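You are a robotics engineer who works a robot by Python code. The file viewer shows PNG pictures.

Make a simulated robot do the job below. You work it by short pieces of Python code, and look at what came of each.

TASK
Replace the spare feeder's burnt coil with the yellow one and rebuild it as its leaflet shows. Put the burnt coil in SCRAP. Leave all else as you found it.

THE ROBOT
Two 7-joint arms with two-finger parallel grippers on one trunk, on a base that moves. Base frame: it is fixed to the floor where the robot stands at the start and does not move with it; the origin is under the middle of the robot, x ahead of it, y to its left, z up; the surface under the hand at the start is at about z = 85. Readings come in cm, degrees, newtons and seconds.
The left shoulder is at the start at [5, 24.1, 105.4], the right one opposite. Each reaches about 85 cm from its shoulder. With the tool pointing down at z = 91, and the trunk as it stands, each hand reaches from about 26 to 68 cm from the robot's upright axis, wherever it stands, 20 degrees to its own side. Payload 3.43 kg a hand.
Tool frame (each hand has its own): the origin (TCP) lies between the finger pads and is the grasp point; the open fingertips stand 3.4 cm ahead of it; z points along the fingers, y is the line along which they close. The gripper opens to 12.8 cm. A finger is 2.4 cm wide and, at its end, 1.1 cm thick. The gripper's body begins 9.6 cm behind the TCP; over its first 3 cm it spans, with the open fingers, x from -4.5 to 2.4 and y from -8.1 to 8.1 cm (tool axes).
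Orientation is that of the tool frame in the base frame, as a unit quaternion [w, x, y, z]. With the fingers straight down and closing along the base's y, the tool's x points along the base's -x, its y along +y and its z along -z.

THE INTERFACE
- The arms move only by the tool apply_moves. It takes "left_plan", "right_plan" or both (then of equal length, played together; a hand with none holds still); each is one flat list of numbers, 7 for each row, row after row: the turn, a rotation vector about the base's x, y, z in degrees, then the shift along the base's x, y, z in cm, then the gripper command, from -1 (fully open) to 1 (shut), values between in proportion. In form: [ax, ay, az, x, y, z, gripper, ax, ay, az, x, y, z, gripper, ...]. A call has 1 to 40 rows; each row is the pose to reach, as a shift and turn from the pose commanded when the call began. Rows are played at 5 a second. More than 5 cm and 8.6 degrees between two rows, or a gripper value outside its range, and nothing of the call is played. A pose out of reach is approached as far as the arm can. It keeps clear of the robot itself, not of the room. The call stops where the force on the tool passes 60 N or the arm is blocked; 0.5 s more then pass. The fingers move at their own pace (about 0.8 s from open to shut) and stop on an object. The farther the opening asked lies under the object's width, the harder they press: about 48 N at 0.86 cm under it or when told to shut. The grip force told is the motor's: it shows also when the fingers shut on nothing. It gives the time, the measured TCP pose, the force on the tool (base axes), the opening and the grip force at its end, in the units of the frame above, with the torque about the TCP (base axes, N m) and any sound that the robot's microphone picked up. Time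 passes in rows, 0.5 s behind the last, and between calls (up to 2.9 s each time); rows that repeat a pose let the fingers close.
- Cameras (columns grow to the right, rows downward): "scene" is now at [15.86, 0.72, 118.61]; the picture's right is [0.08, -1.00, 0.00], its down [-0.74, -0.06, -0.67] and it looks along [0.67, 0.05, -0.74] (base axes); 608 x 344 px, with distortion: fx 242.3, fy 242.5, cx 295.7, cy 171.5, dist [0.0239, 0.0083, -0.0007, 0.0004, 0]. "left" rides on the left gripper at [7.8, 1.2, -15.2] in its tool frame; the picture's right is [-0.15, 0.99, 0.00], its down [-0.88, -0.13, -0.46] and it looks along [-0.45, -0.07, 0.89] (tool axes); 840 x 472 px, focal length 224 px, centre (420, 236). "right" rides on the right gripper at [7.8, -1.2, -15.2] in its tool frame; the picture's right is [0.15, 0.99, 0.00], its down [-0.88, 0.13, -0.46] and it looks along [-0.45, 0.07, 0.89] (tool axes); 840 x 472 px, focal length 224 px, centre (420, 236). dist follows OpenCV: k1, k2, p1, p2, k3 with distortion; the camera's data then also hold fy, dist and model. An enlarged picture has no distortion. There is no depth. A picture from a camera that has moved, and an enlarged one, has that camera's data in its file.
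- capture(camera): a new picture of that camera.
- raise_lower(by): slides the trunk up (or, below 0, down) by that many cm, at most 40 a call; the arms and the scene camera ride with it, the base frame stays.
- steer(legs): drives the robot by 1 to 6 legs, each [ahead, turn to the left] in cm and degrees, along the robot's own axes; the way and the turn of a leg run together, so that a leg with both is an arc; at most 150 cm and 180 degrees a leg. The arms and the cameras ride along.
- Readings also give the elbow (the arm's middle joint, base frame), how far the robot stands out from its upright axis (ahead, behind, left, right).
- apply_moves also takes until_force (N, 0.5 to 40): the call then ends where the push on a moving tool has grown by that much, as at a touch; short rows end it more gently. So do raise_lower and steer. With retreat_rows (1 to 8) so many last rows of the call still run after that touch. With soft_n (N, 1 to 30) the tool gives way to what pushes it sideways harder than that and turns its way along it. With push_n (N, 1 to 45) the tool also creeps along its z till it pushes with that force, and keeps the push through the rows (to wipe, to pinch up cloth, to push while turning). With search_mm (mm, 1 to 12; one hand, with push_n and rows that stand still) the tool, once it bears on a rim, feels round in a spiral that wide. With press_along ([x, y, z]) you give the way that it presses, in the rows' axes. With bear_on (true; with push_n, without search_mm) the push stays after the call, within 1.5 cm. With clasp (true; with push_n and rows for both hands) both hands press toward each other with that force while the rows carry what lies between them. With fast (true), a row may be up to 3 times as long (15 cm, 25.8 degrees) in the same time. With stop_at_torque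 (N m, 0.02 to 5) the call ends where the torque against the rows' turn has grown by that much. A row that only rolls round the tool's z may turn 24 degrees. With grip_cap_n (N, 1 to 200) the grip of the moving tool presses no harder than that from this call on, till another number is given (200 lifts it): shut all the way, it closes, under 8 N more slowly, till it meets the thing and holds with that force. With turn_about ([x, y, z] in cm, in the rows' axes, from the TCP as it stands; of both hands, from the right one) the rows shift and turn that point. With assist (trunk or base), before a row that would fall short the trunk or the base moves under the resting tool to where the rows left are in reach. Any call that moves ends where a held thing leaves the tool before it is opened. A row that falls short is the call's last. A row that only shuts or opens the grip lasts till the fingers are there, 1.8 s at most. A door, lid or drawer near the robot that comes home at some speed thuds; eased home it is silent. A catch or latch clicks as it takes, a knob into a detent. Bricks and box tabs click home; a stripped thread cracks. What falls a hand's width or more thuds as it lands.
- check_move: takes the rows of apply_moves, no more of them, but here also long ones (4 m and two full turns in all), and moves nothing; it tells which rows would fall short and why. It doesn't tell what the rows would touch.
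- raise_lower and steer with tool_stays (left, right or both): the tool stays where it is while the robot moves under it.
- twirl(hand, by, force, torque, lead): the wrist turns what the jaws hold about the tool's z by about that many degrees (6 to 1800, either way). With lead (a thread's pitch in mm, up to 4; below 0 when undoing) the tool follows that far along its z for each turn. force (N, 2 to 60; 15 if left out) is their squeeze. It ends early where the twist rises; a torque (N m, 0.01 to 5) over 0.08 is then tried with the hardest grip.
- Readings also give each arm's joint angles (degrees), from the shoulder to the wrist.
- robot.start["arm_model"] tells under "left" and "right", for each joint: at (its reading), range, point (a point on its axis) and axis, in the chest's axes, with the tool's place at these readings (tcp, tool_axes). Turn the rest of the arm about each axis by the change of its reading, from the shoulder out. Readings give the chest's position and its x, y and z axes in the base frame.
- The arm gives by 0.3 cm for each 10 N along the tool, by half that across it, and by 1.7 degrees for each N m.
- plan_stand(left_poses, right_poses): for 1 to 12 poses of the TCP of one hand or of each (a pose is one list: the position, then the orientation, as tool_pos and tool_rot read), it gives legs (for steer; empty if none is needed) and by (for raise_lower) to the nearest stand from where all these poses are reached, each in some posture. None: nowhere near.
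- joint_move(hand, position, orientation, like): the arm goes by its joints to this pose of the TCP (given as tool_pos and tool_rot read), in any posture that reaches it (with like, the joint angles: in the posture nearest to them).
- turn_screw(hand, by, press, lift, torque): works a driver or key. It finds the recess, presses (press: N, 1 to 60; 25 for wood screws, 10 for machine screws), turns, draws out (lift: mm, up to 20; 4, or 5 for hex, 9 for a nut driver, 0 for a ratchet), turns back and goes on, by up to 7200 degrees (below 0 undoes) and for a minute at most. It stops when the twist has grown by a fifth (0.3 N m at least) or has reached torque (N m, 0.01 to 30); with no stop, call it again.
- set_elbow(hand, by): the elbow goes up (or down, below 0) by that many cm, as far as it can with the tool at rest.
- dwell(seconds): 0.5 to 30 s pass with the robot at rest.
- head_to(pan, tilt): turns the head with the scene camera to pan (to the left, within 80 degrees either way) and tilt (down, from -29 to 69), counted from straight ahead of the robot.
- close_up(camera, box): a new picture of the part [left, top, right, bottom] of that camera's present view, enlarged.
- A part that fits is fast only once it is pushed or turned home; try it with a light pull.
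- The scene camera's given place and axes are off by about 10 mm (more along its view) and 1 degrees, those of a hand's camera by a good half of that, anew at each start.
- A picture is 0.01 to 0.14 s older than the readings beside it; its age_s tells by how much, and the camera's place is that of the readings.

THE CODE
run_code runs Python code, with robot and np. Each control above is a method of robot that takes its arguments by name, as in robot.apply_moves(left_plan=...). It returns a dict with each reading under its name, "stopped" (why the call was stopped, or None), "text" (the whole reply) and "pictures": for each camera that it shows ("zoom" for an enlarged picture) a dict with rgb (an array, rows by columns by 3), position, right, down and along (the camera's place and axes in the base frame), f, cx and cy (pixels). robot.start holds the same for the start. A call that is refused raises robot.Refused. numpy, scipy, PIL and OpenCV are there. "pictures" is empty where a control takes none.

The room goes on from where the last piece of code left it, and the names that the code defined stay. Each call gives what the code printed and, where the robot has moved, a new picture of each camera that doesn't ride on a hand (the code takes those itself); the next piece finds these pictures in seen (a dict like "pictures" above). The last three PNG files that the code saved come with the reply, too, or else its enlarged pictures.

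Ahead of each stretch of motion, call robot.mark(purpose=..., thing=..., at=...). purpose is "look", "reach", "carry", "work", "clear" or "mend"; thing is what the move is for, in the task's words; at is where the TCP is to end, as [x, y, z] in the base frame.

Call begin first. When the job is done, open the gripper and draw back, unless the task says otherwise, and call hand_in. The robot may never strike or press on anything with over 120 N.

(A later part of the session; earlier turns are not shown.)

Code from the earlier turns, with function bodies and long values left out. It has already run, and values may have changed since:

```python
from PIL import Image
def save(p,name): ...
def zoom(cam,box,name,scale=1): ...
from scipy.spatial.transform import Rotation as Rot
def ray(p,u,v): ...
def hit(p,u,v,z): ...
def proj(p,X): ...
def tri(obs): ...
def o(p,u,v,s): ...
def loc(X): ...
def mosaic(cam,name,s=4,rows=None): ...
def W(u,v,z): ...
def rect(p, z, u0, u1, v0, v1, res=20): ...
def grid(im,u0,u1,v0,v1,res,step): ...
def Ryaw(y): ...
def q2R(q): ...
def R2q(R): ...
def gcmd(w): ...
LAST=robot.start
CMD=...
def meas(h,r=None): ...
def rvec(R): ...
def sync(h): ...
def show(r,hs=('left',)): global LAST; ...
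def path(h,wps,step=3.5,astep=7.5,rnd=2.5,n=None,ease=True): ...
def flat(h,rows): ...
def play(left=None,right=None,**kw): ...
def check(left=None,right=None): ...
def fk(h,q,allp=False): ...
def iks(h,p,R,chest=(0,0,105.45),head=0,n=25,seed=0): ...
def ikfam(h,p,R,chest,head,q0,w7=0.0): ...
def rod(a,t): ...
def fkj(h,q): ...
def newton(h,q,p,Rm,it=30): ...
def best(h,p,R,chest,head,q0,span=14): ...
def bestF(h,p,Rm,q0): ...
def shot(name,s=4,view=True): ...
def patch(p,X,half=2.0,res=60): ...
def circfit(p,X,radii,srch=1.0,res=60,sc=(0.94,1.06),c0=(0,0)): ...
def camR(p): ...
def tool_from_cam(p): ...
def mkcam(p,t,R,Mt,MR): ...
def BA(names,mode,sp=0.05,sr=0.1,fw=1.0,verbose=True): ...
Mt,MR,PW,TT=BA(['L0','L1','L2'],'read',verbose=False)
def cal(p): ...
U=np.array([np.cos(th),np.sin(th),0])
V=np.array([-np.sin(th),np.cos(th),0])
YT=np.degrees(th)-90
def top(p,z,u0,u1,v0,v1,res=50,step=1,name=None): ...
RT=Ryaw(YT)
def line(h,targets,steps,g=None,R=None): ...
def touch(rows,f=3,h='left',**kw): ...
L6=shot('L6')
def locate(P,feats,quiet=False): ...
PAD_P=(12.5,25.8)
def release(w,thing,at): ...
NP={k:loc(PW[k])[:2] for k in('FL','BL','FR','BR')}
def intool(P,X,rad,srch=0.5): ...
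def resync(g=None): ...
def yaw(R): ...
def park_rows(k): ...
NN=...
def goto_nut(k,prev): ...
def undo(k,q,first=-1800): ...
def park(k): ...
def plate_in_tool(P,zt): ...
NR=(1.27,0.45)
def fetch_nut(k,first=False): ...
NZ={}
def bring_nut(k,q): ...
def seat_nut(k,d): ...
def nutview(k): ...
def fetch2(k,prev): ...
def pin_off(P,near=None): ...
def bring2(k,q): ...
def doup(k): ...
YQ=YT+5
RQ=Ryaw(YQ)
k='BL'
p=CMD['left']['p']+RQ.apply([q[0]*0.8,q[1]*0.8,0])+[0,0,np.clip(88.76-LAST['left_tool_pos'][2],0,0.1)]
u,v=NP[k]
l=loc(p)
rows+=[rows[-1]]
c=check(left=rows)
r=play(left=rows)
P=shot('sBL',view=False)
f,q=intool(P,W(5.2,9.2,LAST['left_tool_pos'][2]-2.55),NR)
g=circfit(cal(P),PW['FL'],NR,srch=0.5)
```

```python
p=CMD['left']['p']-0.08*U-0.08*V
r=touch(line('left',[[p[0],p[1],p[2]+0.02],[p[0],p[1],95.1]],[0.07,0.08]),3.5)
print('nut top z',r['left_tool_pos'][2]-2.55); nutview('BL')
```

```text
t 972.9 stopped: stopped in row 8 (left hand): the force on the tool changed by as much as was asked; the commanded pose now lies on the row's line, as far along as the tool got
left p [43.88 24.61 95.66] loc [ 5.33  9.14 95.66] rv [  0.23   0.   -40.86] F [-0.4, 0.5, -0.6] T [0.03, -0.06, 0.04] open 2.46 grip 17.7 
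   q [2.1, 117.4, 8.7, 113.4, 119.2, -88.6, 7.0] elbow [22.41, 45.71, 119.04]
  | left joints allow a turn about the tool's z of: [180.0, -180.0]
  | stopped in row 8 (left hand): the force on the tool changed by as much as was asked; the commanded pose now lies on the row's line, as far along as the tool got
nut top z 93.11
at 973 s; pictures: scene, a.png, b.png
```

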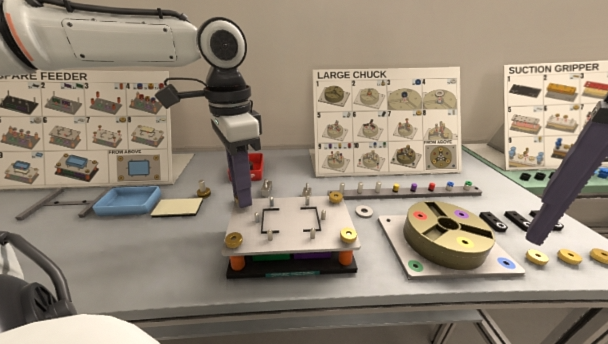

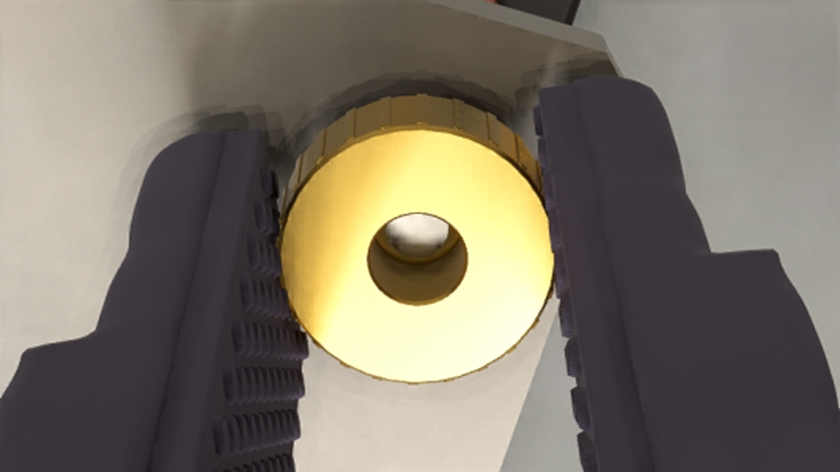

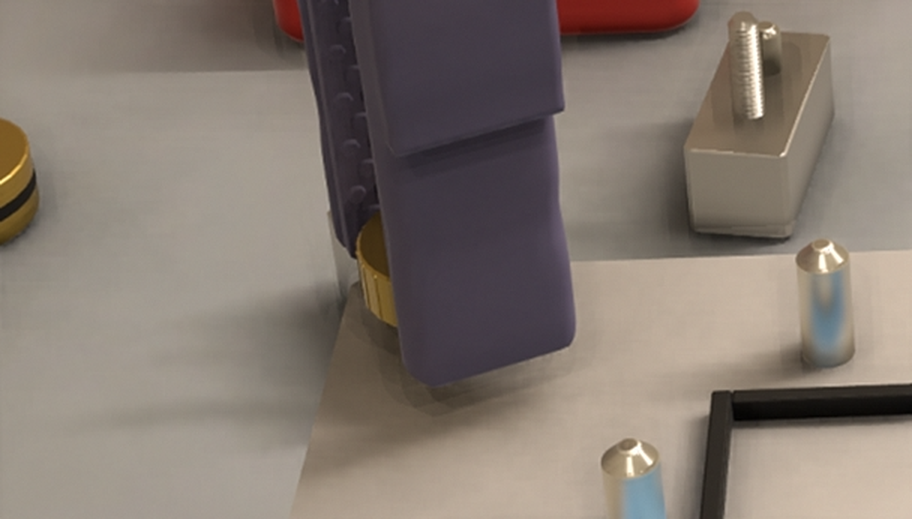

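```python
r=doup('BL')
```

```text
t 1032.3 stopped: None
left p [43.78 24.59 95.2 ] loc [ 5.23  9.17 95.2 ] rv [ -0.81   0.32 159.38] F [-0.3, 0.3, 0.2] T [0.0, 0.0, 0.03] open 3.89 grip 0.0 
   q [-6.7, 104.5, 25.4, 114.4, 110.7, -99.6, -147.1] elbow [24.4, 47.31, 112.9]
  | fingers rolled: 1060.0
  | strokes: 7
t 1098.0 stopped: None
left p [43.62 24.52 95.22] loc [ 5.06  9.17 95.22] rv [ -0.97   0.16 159.72] F [-0.9, 0.1, -0.3] T [-0.02, 0.0, 0.03] open 3.92 grip 0.0 
   q [-6.4, 104.3, 25.0, 114.8, 110.4, -99.4, -146.6] elbow [24.4, 47.31, 112.9]
  | fingers rolled: 721.0
  | strokes: 8
total 1781.0
at 1098 s; pictures: scene, a.png, b.png
```

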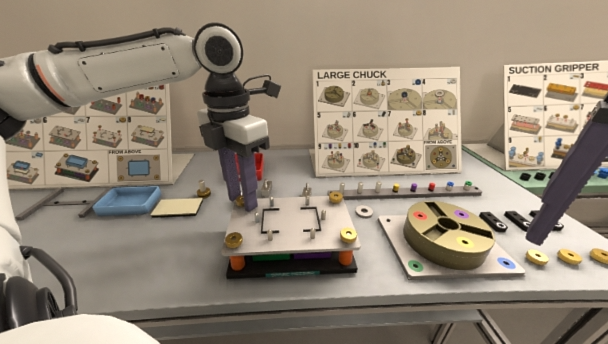

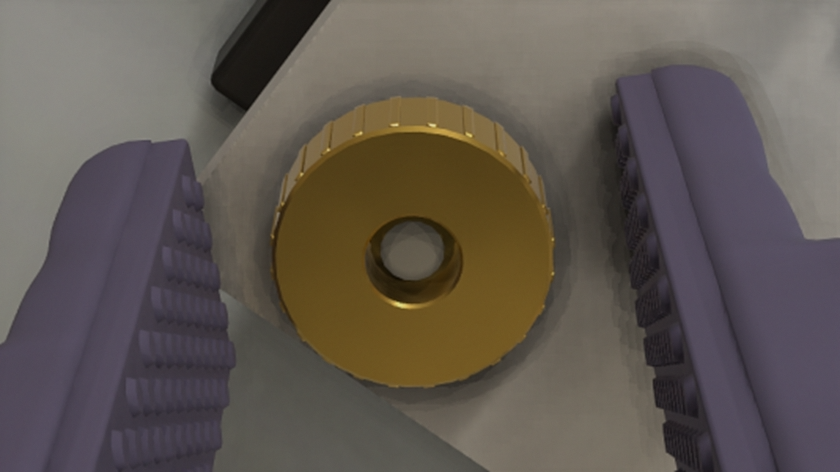

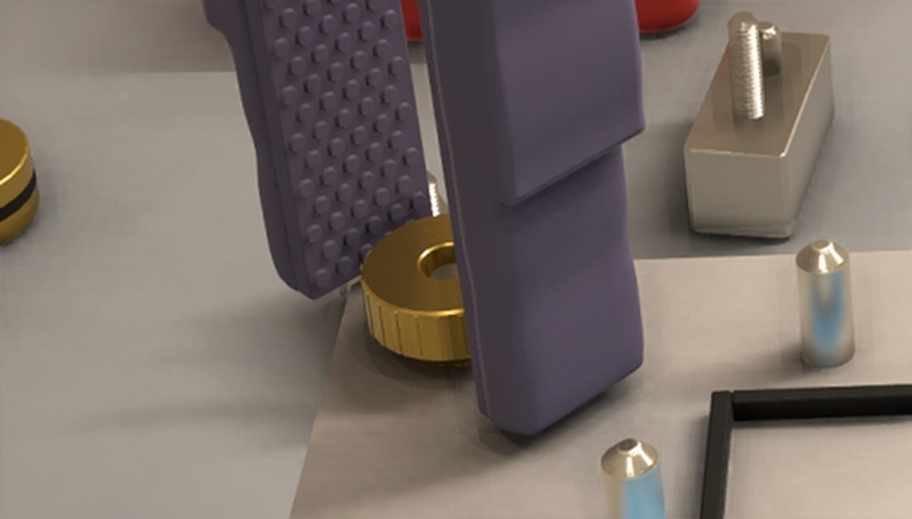

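```python
print(r['text'][-200:])
resync(gcmd(3.92))
P=shot('tBL',view=False)
f,q=intool(P,PW['BL'],NR); print(loc(f['X']),f['r'],q)
R_=CMD['left']['R']; p=CMD['left']['p']+R_.apply([q[0]*0.7,q[1]*0.7,0])-[0,0,0.22]
r=play(left=[(p,R_,CMD['left']['g']),(p,R_,1.0)],grip_cap_n=200)
zoom('left',[392,195,452,245],'b.png',1)
rows=[(p,Rot.from_euler('z',-1.0*(i+1),degrees=True)*R_,1.0) for i in range(14)]
r=play(left=rows,stop_at_torque=0.5)
zoom('left',[392,195,452,245],'c.png',1)
```

```text
48.3, 28.0, 60.8, 36.4]
chest position: [-3.87, 0.73, 104.42]
chest axes: [[0.9192, -0.3938, 0.0], [0.3938, 0.9192, 0.0], [0.0, 0.0, 1.0]]
head pan, tilt: [45.0, 30.1]
fingers rolled: 721.0
strokes: 8
[ 5.06  9.23 92.55] [1.28 0.44] [-0.08 -0.05  2.67]
t 1098.9 stopped: None
left p [43.63 24.68 94.77] loc [ 5.13  9.31 94.77] rv [ -0.97  -0.   159.72] F [0.8, 0.8, 0.0] T [-0.04, 0.03, 0.02] open 2.48 grip 48.3 
   q [-6.5, 104.1, 24.8, 115.0, 110.1, -99.2, -146.5] elbow [24.68, 47.41, 112.37]
  | left joints allow a turn about the tool's z of: [20.0, -340.0]
t 1102.9 stopped: None
left p [43.6  24.73 94.77] loc [ 5.12  9.37 94.77] rv [ -1.22   0.3  145.55] F [-0.8, 1.4, 0.0] T [0.08, 0.0, 0.12] open 2.42 grip 47.6 
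   q [-6.9, 103.3, 25.6, 115.0, 109.8, -99.8, -160.5] elbow [24.89, 47.74, 112.09]
  | left joints allow a turn about the tool's z of: [10.0, -360.0]
at 1103 s; pictures: scene, b.png, c.png
```

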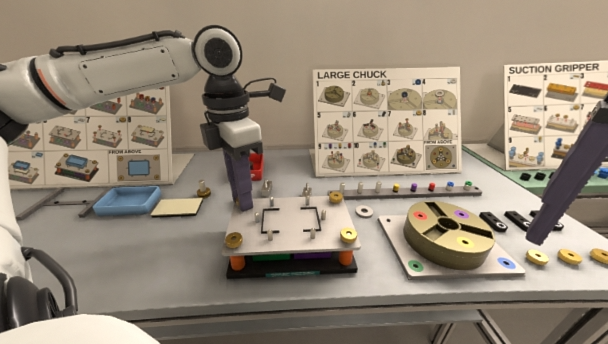

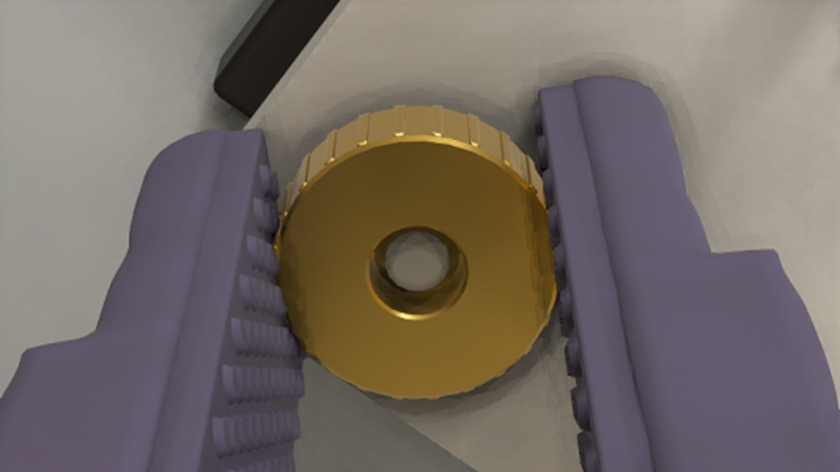

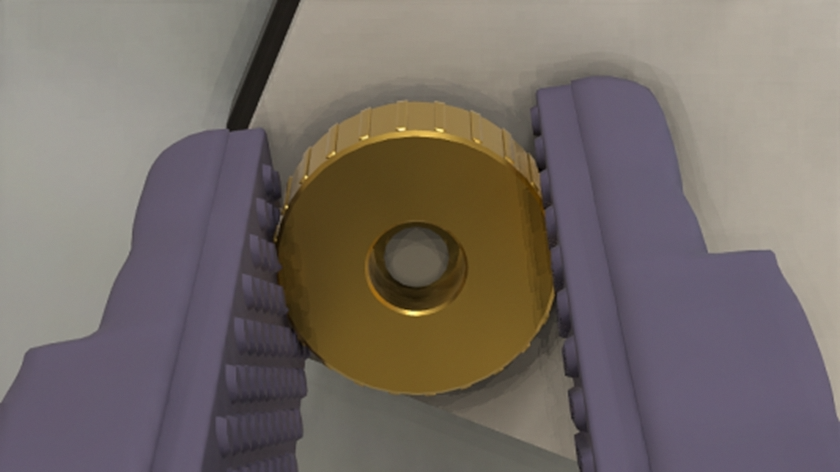

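```python
zoom('left',[392,195,452,245],'b.png',1)
R_=CMD['left']['R']; p=CMD['left']['p']
rows=[(p,Rot.from_euler('z',-0.75*(i+1),degrees=True)*R_,1.0) for i in range(10)]
r=play(left=rows,stop_at_torque=0.3)
zoom('left',[392,195,452,245],'c.png',1)
```

```text
t 1106.4 stopped: stopped in row 9 (left hand): the torque grew by the amount asked; the commanded pose is now the measured one
left p [43.6  24.73 94.77] loc [ 5.12  9.37 94.77] rv [ -0.89   0.3  139.86] F [1.0, 0.5, 0.8] T [-0.13, 0.2, 0.07] open 2.42 grip 47.5 
   q [-7.3, 103.5, 25.9, 114.8, 109.9, -99.9, -166.3] elbow [24.59, 47.53, 112.4]
  | left joints allow a turn about the tool's z of: [0.0, -360.0]
  | stopped in row 9 (left hand): the torque grew by the amount asked; the commanded pose is now the measured one
at 1106 s; pictures: scene, b.png, c.png
```

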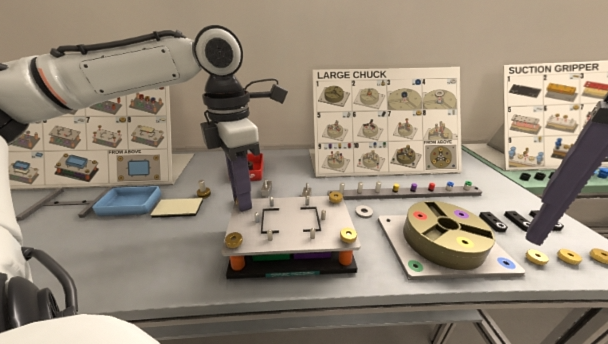

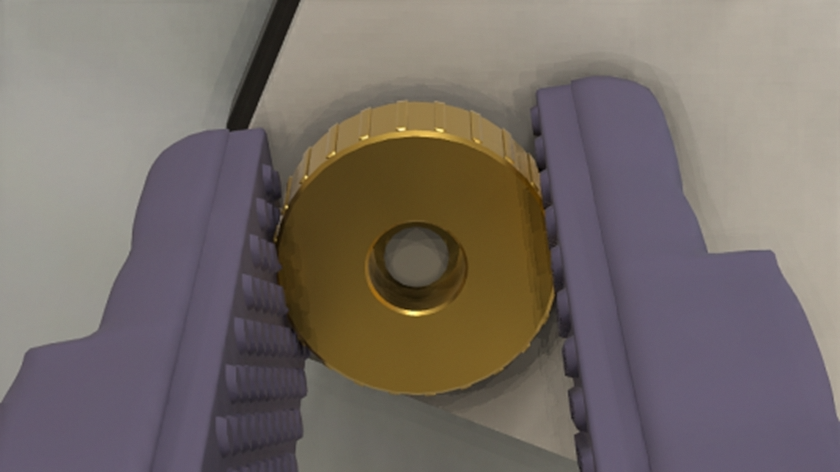

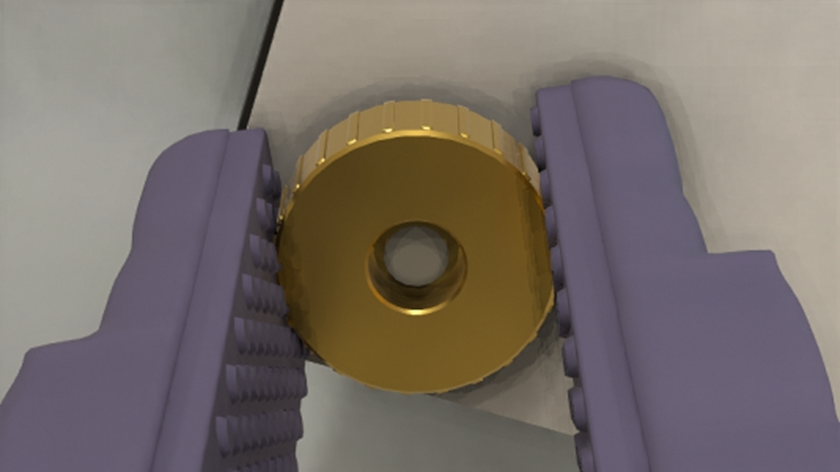

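```python
CMD['left']['g']=1.0
l=loc(CMD['left']['p'])
release(4.2,NN['BL'],W(l[0],l[1],98.5))
resync(gcmd(4.2))
y0=yaw(CMD['left']['R'])-360; print(y0)
robot.mark(purpose='reach',thing="the spare feeder's pad",at=list(W(*PAD_P,88.55)))
rows=path('left',[(W(l[0],l[1],98.8),Ryaw(y0+10),None),(W(11.5,23.5,98.5),Ryaw(YT-25),gcmd(7.2)),(W(*PAD_P,94),Ryaw(YT-2),None),(W(*PAD_P,90.3),RT,None)],rnd=1.5,step=3.3,astep=8.2); rows+=[rows[-1]]
c=check(left=rows); assert 'every row' in c['text']
r=play(left=rows)
L40=shot('L40')
top(cal(L40),85.9,7.5,17.5,19,33,70,name='b.png')
zoom('scene',[215,185,365,290],'c.png',2)
```

```text
t 1107.2 stopped: None
left p [43.6  24.73 94.77] loc [ 5.12  9.37 94.77] rv [ -0.89   0.3  139.86] F [0.9, 0.4, -0.3] T [-0.02, -0.07, -0.01] open 4.2 grip 0.0 
   q [-7.3, 103.5, 25.9, 114.8, 109.9, -99.9, -166.3] elbow [24.59, 47.53, 112.4]
  | left joints allow a turn about the tool's z of: [0.0, -360.0]
-220.13282978189014
23 rows: every row is in reach
t 1112.0 stopped: None
left p [43.63 42.71 90.51] loc [12.5  25.76 90.51] rv [ -0.24  -0.12 -65.92] F [0.4, -0.1, 0.1] T [0.02, -0.01, -0.03] open 7.22 grip 0.1 
   q [31.6, 122.5, -41.0, 103.0, 116.0, -79.9, -51.7] elbow [14.59, 48.24, 118.59]
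  | left joints allow a turn about the tool's z of: [120.0, -240.0]
at 1112 s; pictures: scene, a.png, b.png, c.png
```

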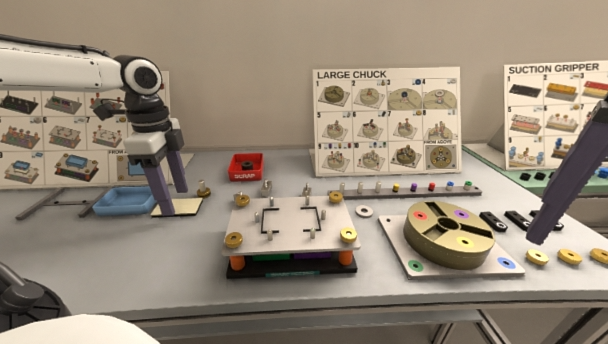

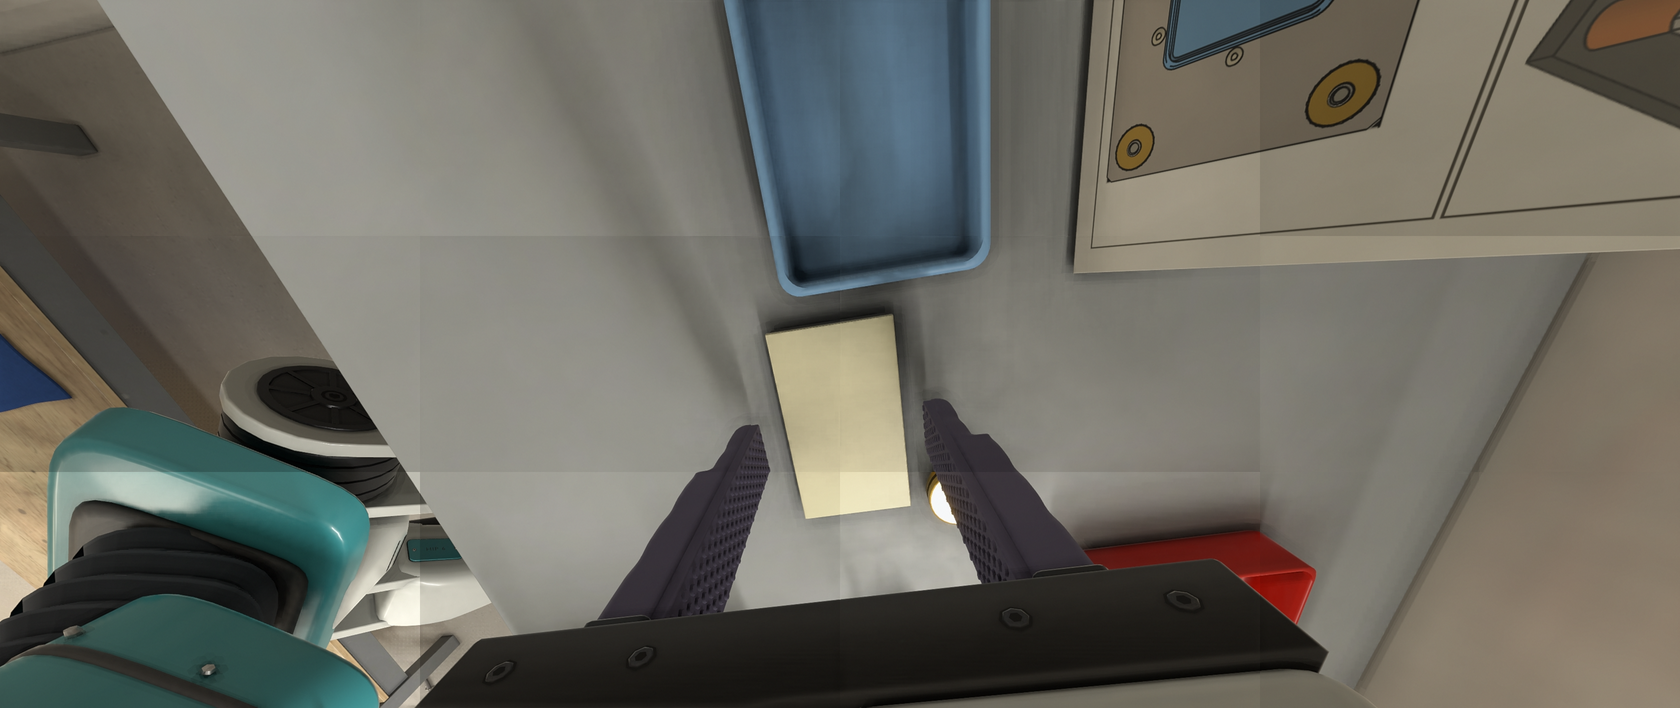

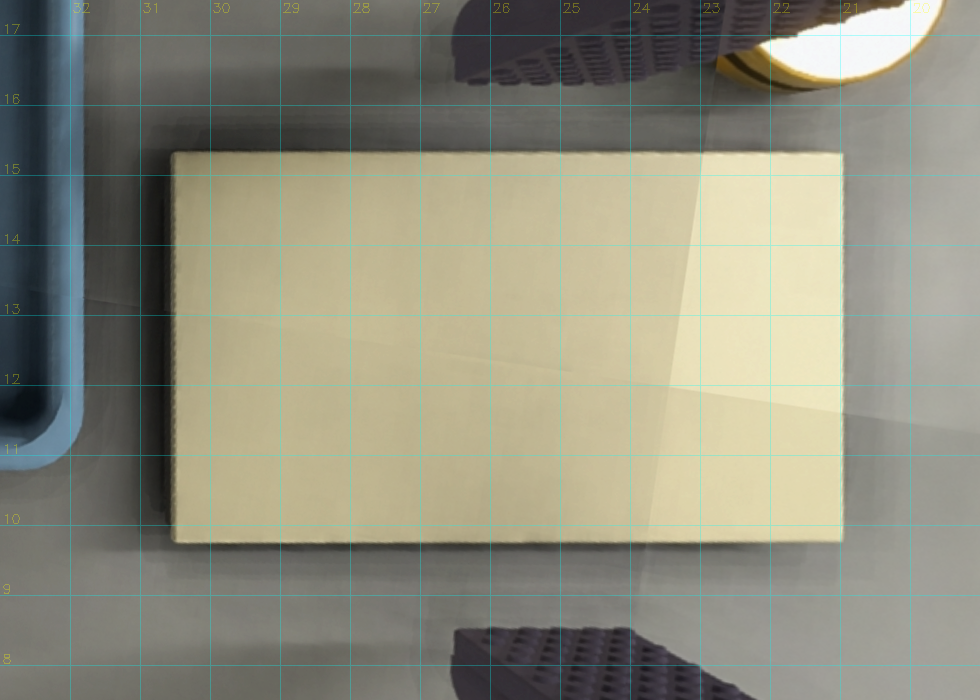

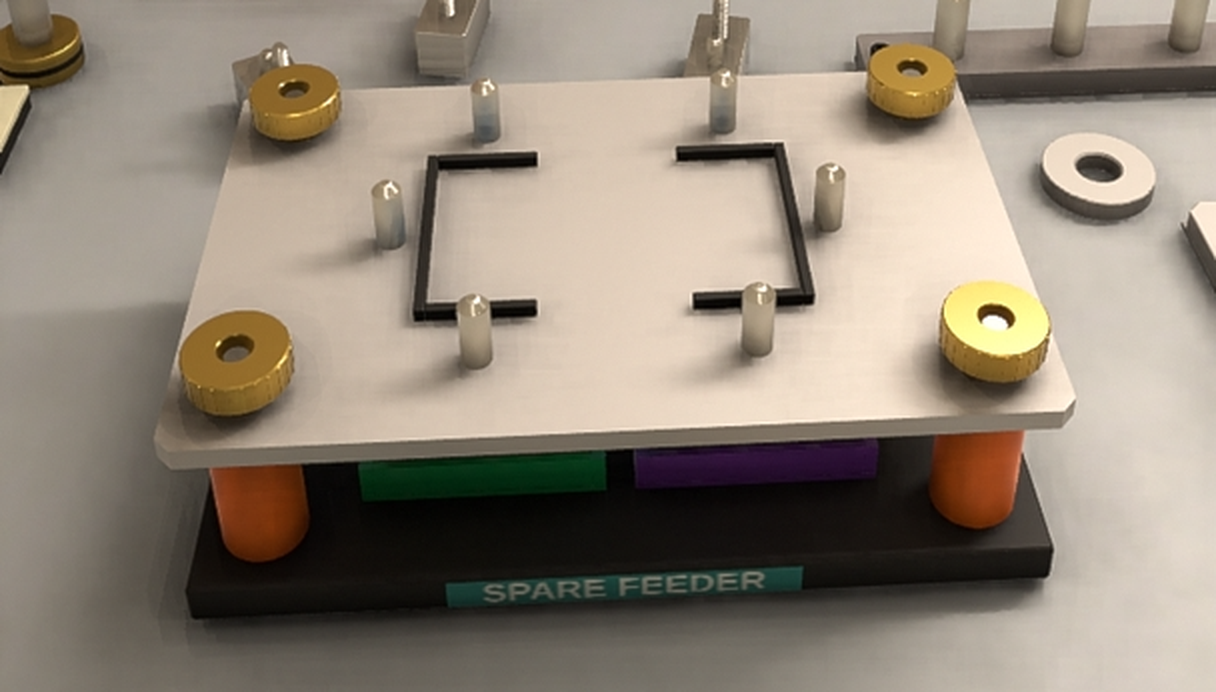

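```python
r=touch(line('left',[W(12.53,25.8,89.0),W(12.53,25.8,88.45)],[0.65,0.2]),3)
p=CMD['left']['p']+([0,0,0.1] if r['stopped'] else 0)
r=play(left=[(p,RT,gcmd(4.3))],grip_cap_n=15); assert 5.4<r['left_opening']<5.8
PZ=r['left_tool_pos'][2]
L41=shot('L41',view=False)
robot.mark(purpose='carry',thing="the spare feeder's pad",at=list(W(0,0,94.9)))
rows=path('left',[(W(12.5,25.8,95),None,None),(W(9,19,98.8),None,None),(W(0,0,99),None,None),(W(0,0,95.55),None,None)],rnd=2.0,step=3.3); rows+=[rows[-1]]
r=play(left=rows)
L42=shot('L42')
zt=LAST['left_tool_pos'][2]-(PZ-85.9)
print(zt)
Image.fromarray(np.vstack([top(cal(L42),zt,-5,5,-8,8,60),top(cal(L42),91.6,-5,5,-8,8,60)])).save('b.png')
zoom('scene',[245,190,335,250],'c.png',2)
for k in('FL','BL'):
    g=circfit(cal(L42),PW[k],NR,srch=0.5); print(k,loc(g['X']),g['r'])
    g=circfit(cal(L6),PW[k],NR,srch=0.5); print('   L6',loc(g['X']),g['r'])
```

```text
t 1113.6 stopped: None
left p [43.56 42.62 88.5 ] loc [12.4  25.71 88.5 ] rv [ -0.36   0.   -65.5 ] F [0.4, -1.0, -1.0] T [0.01, 0.01, -0.04] open 7.22 grip 0.1 
   q [30.4, 122.1, -43.2, 104.1, 115.4, -76.3, -51.1] elbow [14.88, 48.55, 118.26]
  | left joints allow a turn about the tool's z of: [120.0, -250.0]
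t 1115.1 stopped: None
left p [43.56 42.62 88.51] loc [12.4  25.71 88.51] rv [ -0.24  -0.12 -65.5 ] F [0.2, 0.5, 0.3] T [0.0, 0.01, 0.02] open 5.6 grip 13.7 
   q [30.4, 122.2, -43.2, 104.1, 115.4, -76.2, -51.1] elbow [14.88, 48.55, 118.26]
  | left joints allow a turn about the tool's z of: [120.0, -250.0]
t 1118.4 stopped: None
left p [42.57 13.92 95.59] loc [-0.23 -0.08 95.59] rv [ -0.36   0.   -65.41] F [0.3, 0.4, -1.1] T [0.0, -0.01, 0.02] open 5.59 grip 13.4 
   q [-16.5, 132.3, 25.7, 114.5, 128.8, -77.2, -6.5] elbow [26.21, 38.55, 124.98]
  | left joints allow a turn about the tool's z of: [170.0, -190.0]
92.98
FL [-5.3   9.25 92.56] [1.29 0.45]
   L6 [-5.22  9.07 92.56] [1.28 0.45]
BL [ 5.12  9.27 92.55] [1.3  0.44]
   L6 [ 5.15  9.08 92.55] [1.3  0.44]
at 1118 s; pictures: scene, a.png, b.png, c.png
```

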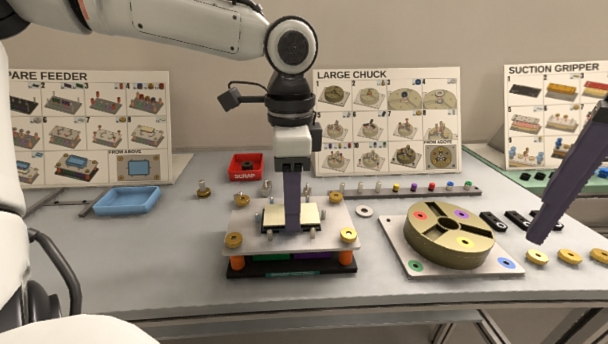

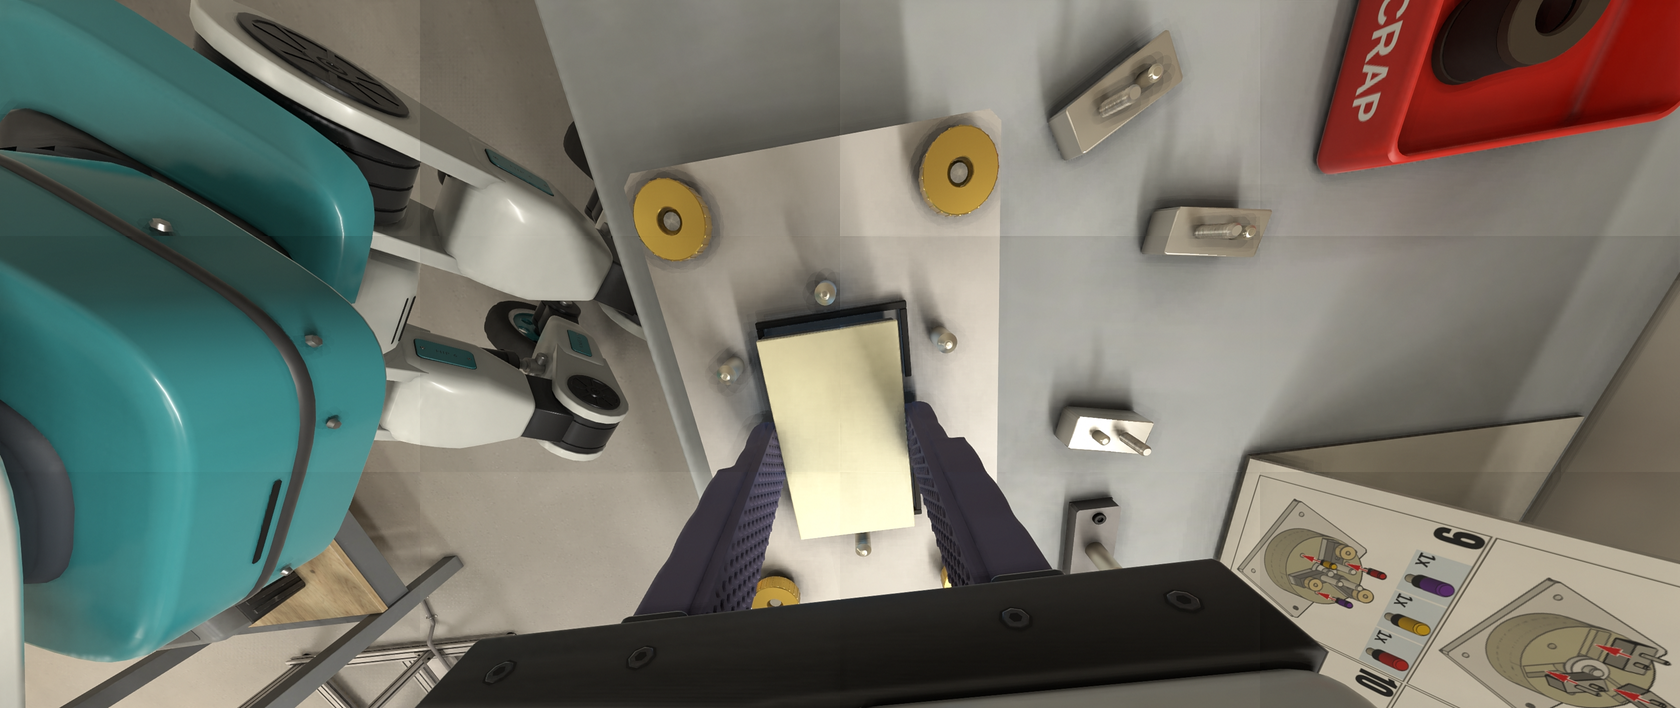

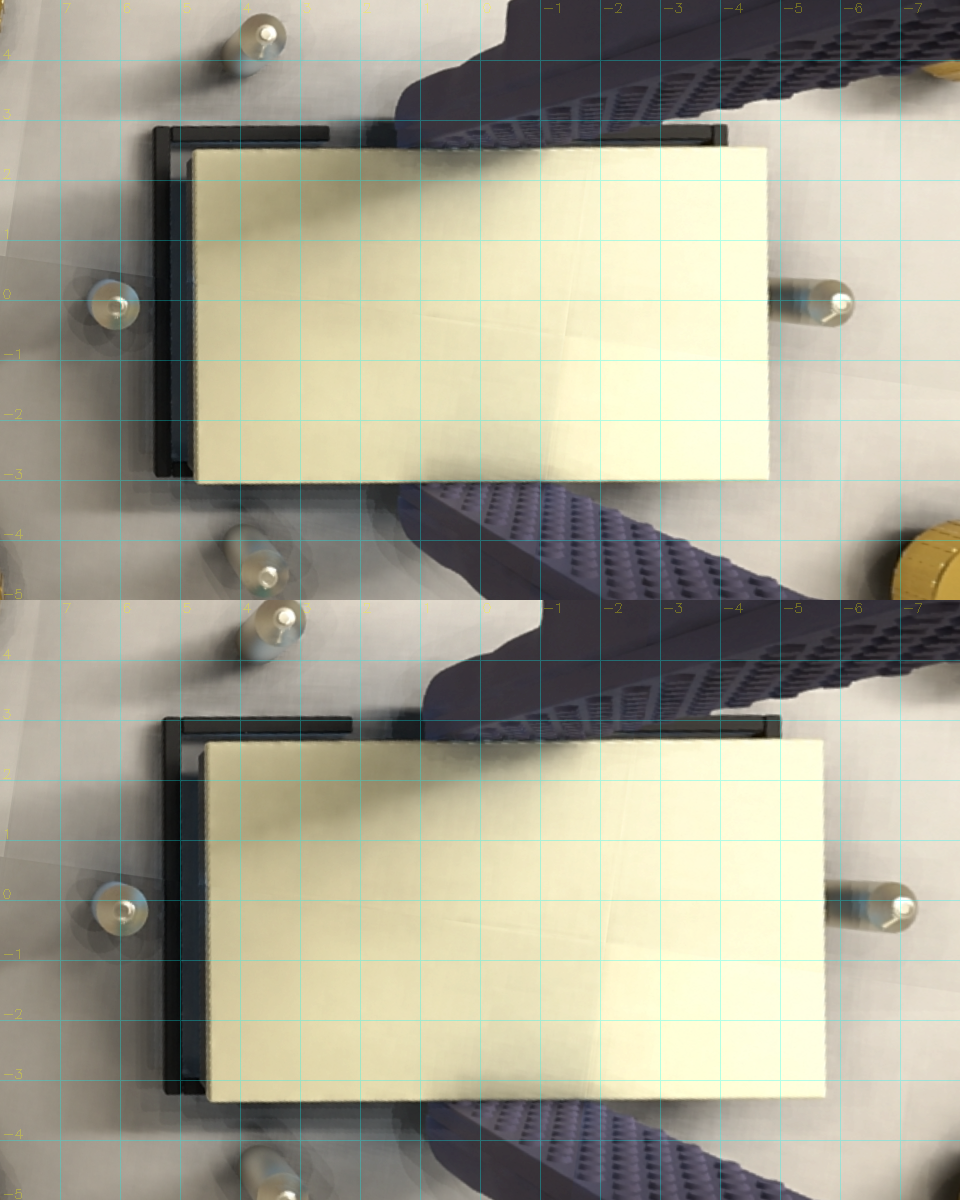

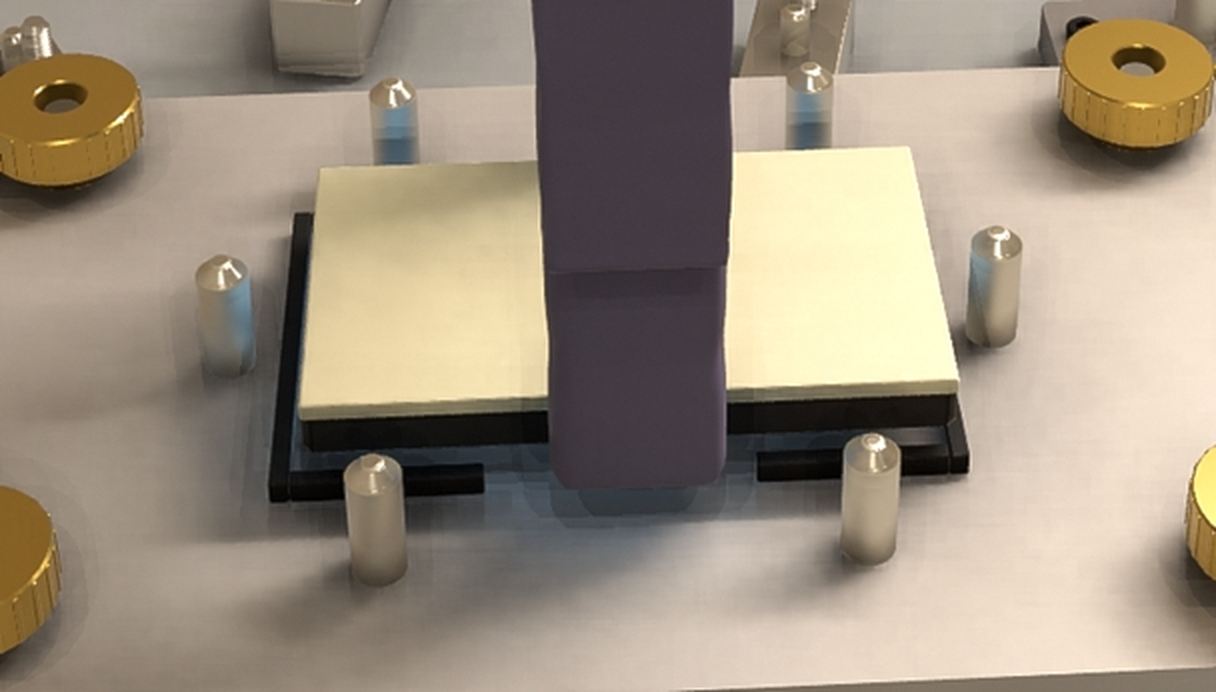

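```python
Rq=Ryaw(YT-0.25); p=CMD['left']['p']+0.16*U+0.13*V
r=touch(line('left',[[p[0],p[1],95.45],[p[0],p[1],94.2]],[0.12,0.1],R=Rq),3)
L43=shot('L43',view=False)
top(cal(L43),91.6,-5,5,-8,8,70,name='b.png')
zoom('scene',[245,190,335,250],'c.png',2)
```

```text
t 1120.4 stopped: stopped in row 8 (left hand): the force on the tool changed by as much as was asked; the commanded pose now lies on the row's line, as far along as the tool got
left p [42.79 14.18 95.29] loc [ 0.07  0.07 95.29] rv [  0.    -0.12 -66.17] F [-0.1, -0.1, 0.5] T [0.02, 0.01, -0.01] open 5.59 grip 13.9 
   q [-16.7, 131.7, 25.2, 114.5, 128.0, -77.1, -7.3] elbow [25.79, 38.51, 124.25]
  | left joints allow a turn about the tool's z of: [170.0, -190.0]
  | stopped in row 8 (left hand): the force on the tool changed by as much as was asked; the commanded pose now lies on the row's line, as far along as the tool got
at 1120 s; pictures: scene, b.png, c.png
```

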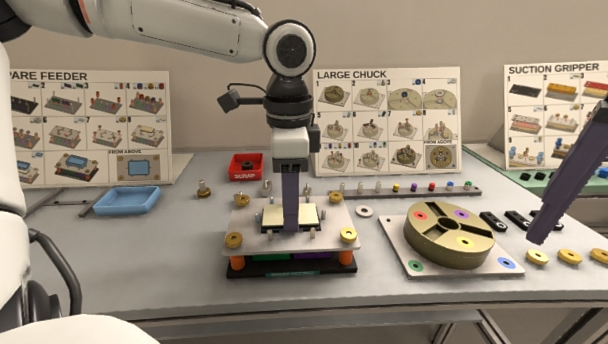

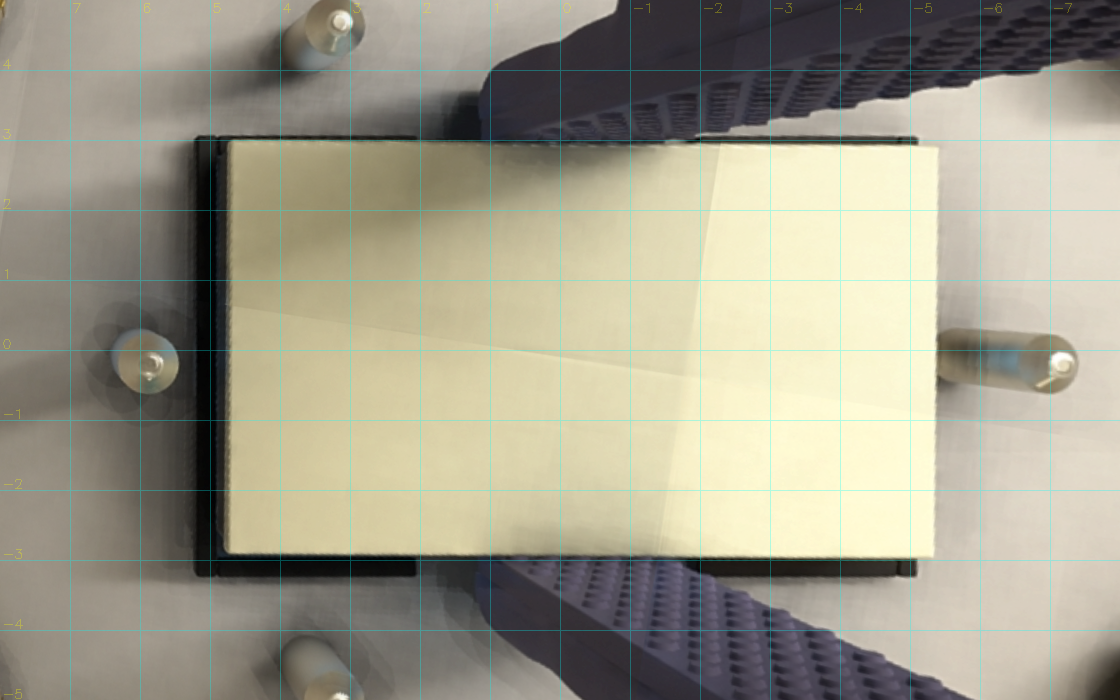

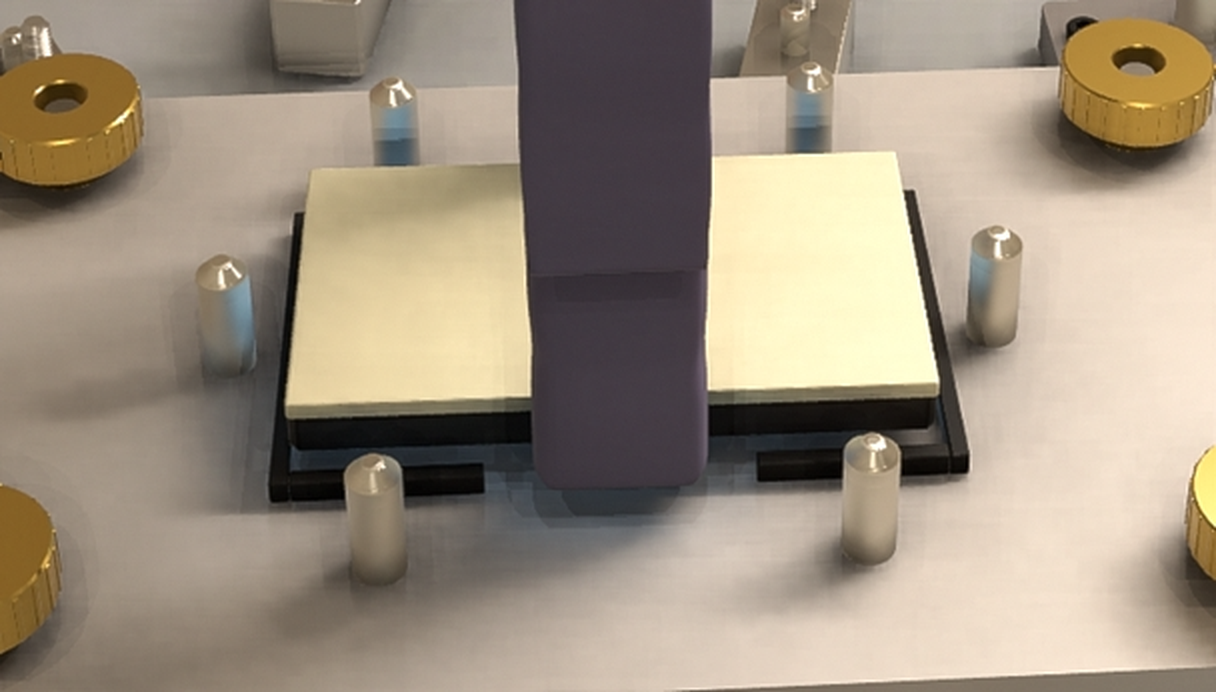

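```python
Rq=Ryaw(YT-0.05); p=CMD['left']['p']-0.14*U-0.04*V
r=touch(line('left',[[p[0],p[1],p[2]+0.03],[p[0],p[1],94.3]],[0.075,0.09],R=Rq),3)
L44=shot('L44',view=False)
top(cal(L44),91.6,-5,5,-8,8,70,name='b.png')
zoom('scene',[245,190,335,250],'c.png',2)
```

```text
t 1122.1 stopped: stopped in row 6 (left hand): the force on the tool changed by as much as was asked; the commanded pose now lies on the row's line, as far along as the tool got
left p [42.88 13.95 95.22] loc [ 0.06 -0.18 95.22] rv [ -0.12  -0.12 -66.17] F [-0.4, -0.9, -0.7] T [-0.03, 0.05, -0.01] open 5.59 grip 13.8 
   q [-16.8, 131.8, 25.4, 114.7, 128.1, -76.9, -7.0] elbow [26.13, 38.69, 124.33]
  | left joints allow a turn about the tool's z of: [170.0, -190.0]
  | stopped in row 6 (left hand): the force on the tool changed by as much as was asked; the commanded pose now lies on the row's line, as far along as the tool got
at 1122 s; pictures: scene, b.png, c.png
```

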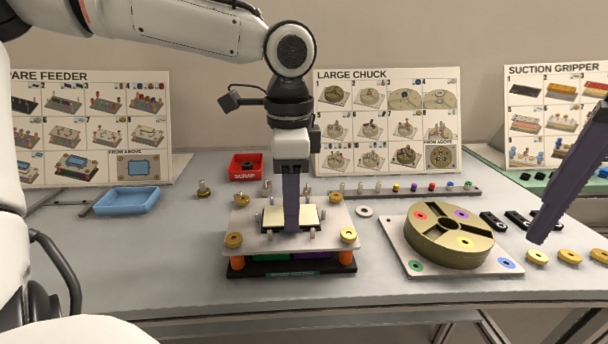

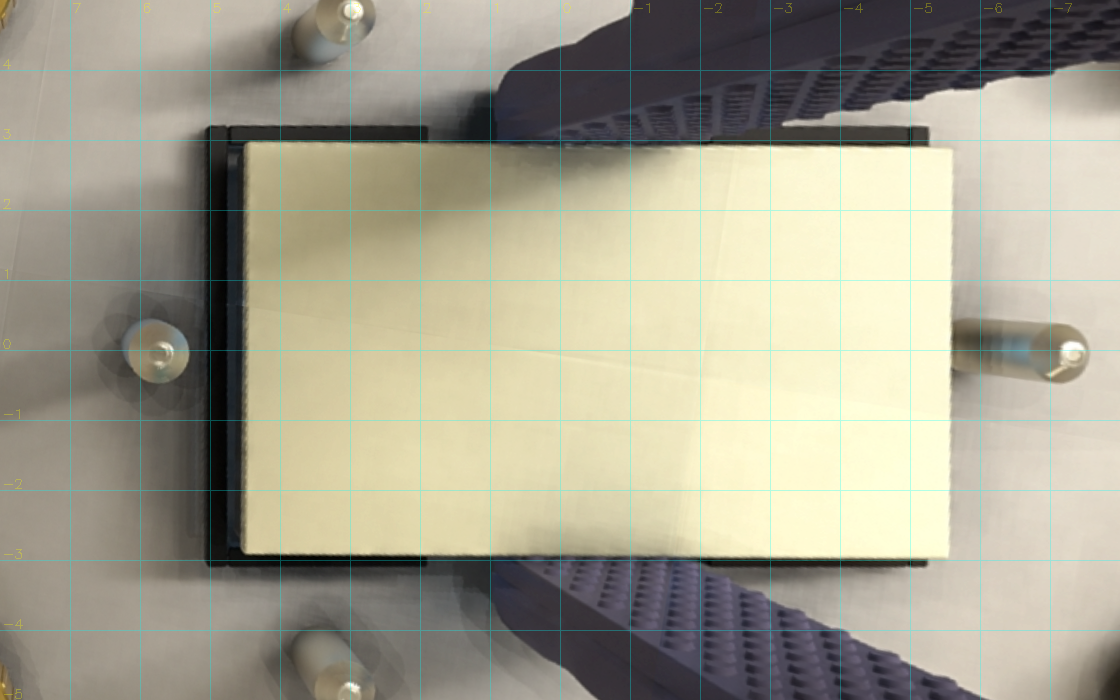

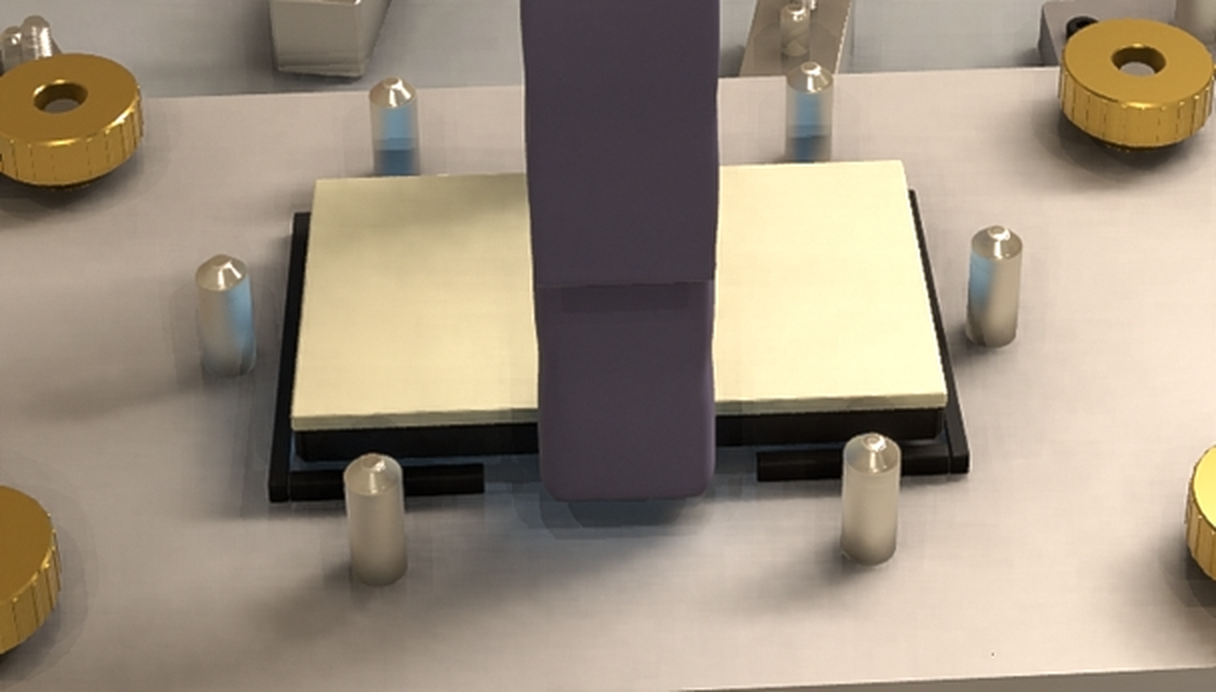

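```python
robot.mark(purpose='work',thing="the spare feeder's pad",at=list(W(0,0,94.85)))
p=CMD['left']['p'].copy()
rows=[(p,Ryaw(YT-0.05+0.1*min(i+1,6)),CMD['left']['g']) for i in range(9)]
r=play(left=rows,push_n=4)
CMD['left']['R']=rows[-1][1]; CMD['left']['p'][:2]=p[:2]
L45=shot('L45',view=False)
Image.fromarray(np.vstack([top(cal(L45),91.6,-4,4,-8,8,70),top(cal(L6),91.6,-4,4,-8,8,70)])).save('b.png')
zoom('scene',[245,190,335,250],'c.png',2)
```

```text
t 1124.1 stopped: None
left p [42.83 14.25 94.86] loc [ 0.14  0.12 94.86] rv [ -0.12   0.   -65.09] F [1.3, 1.4, 5.5] T [0.02, 0.09, -0.08] open 5.59 grip 12.9 
   q [-16.9, 131.7, 25.0, 115.0, 127.8, -76.3, -6.1] elbow [26.4, 38.53, 124.06]
  | left joints allow a turn about the tool's z of: [170.0, -190.0]
at 1124 s; pictures: scene, b.png, c.png
```

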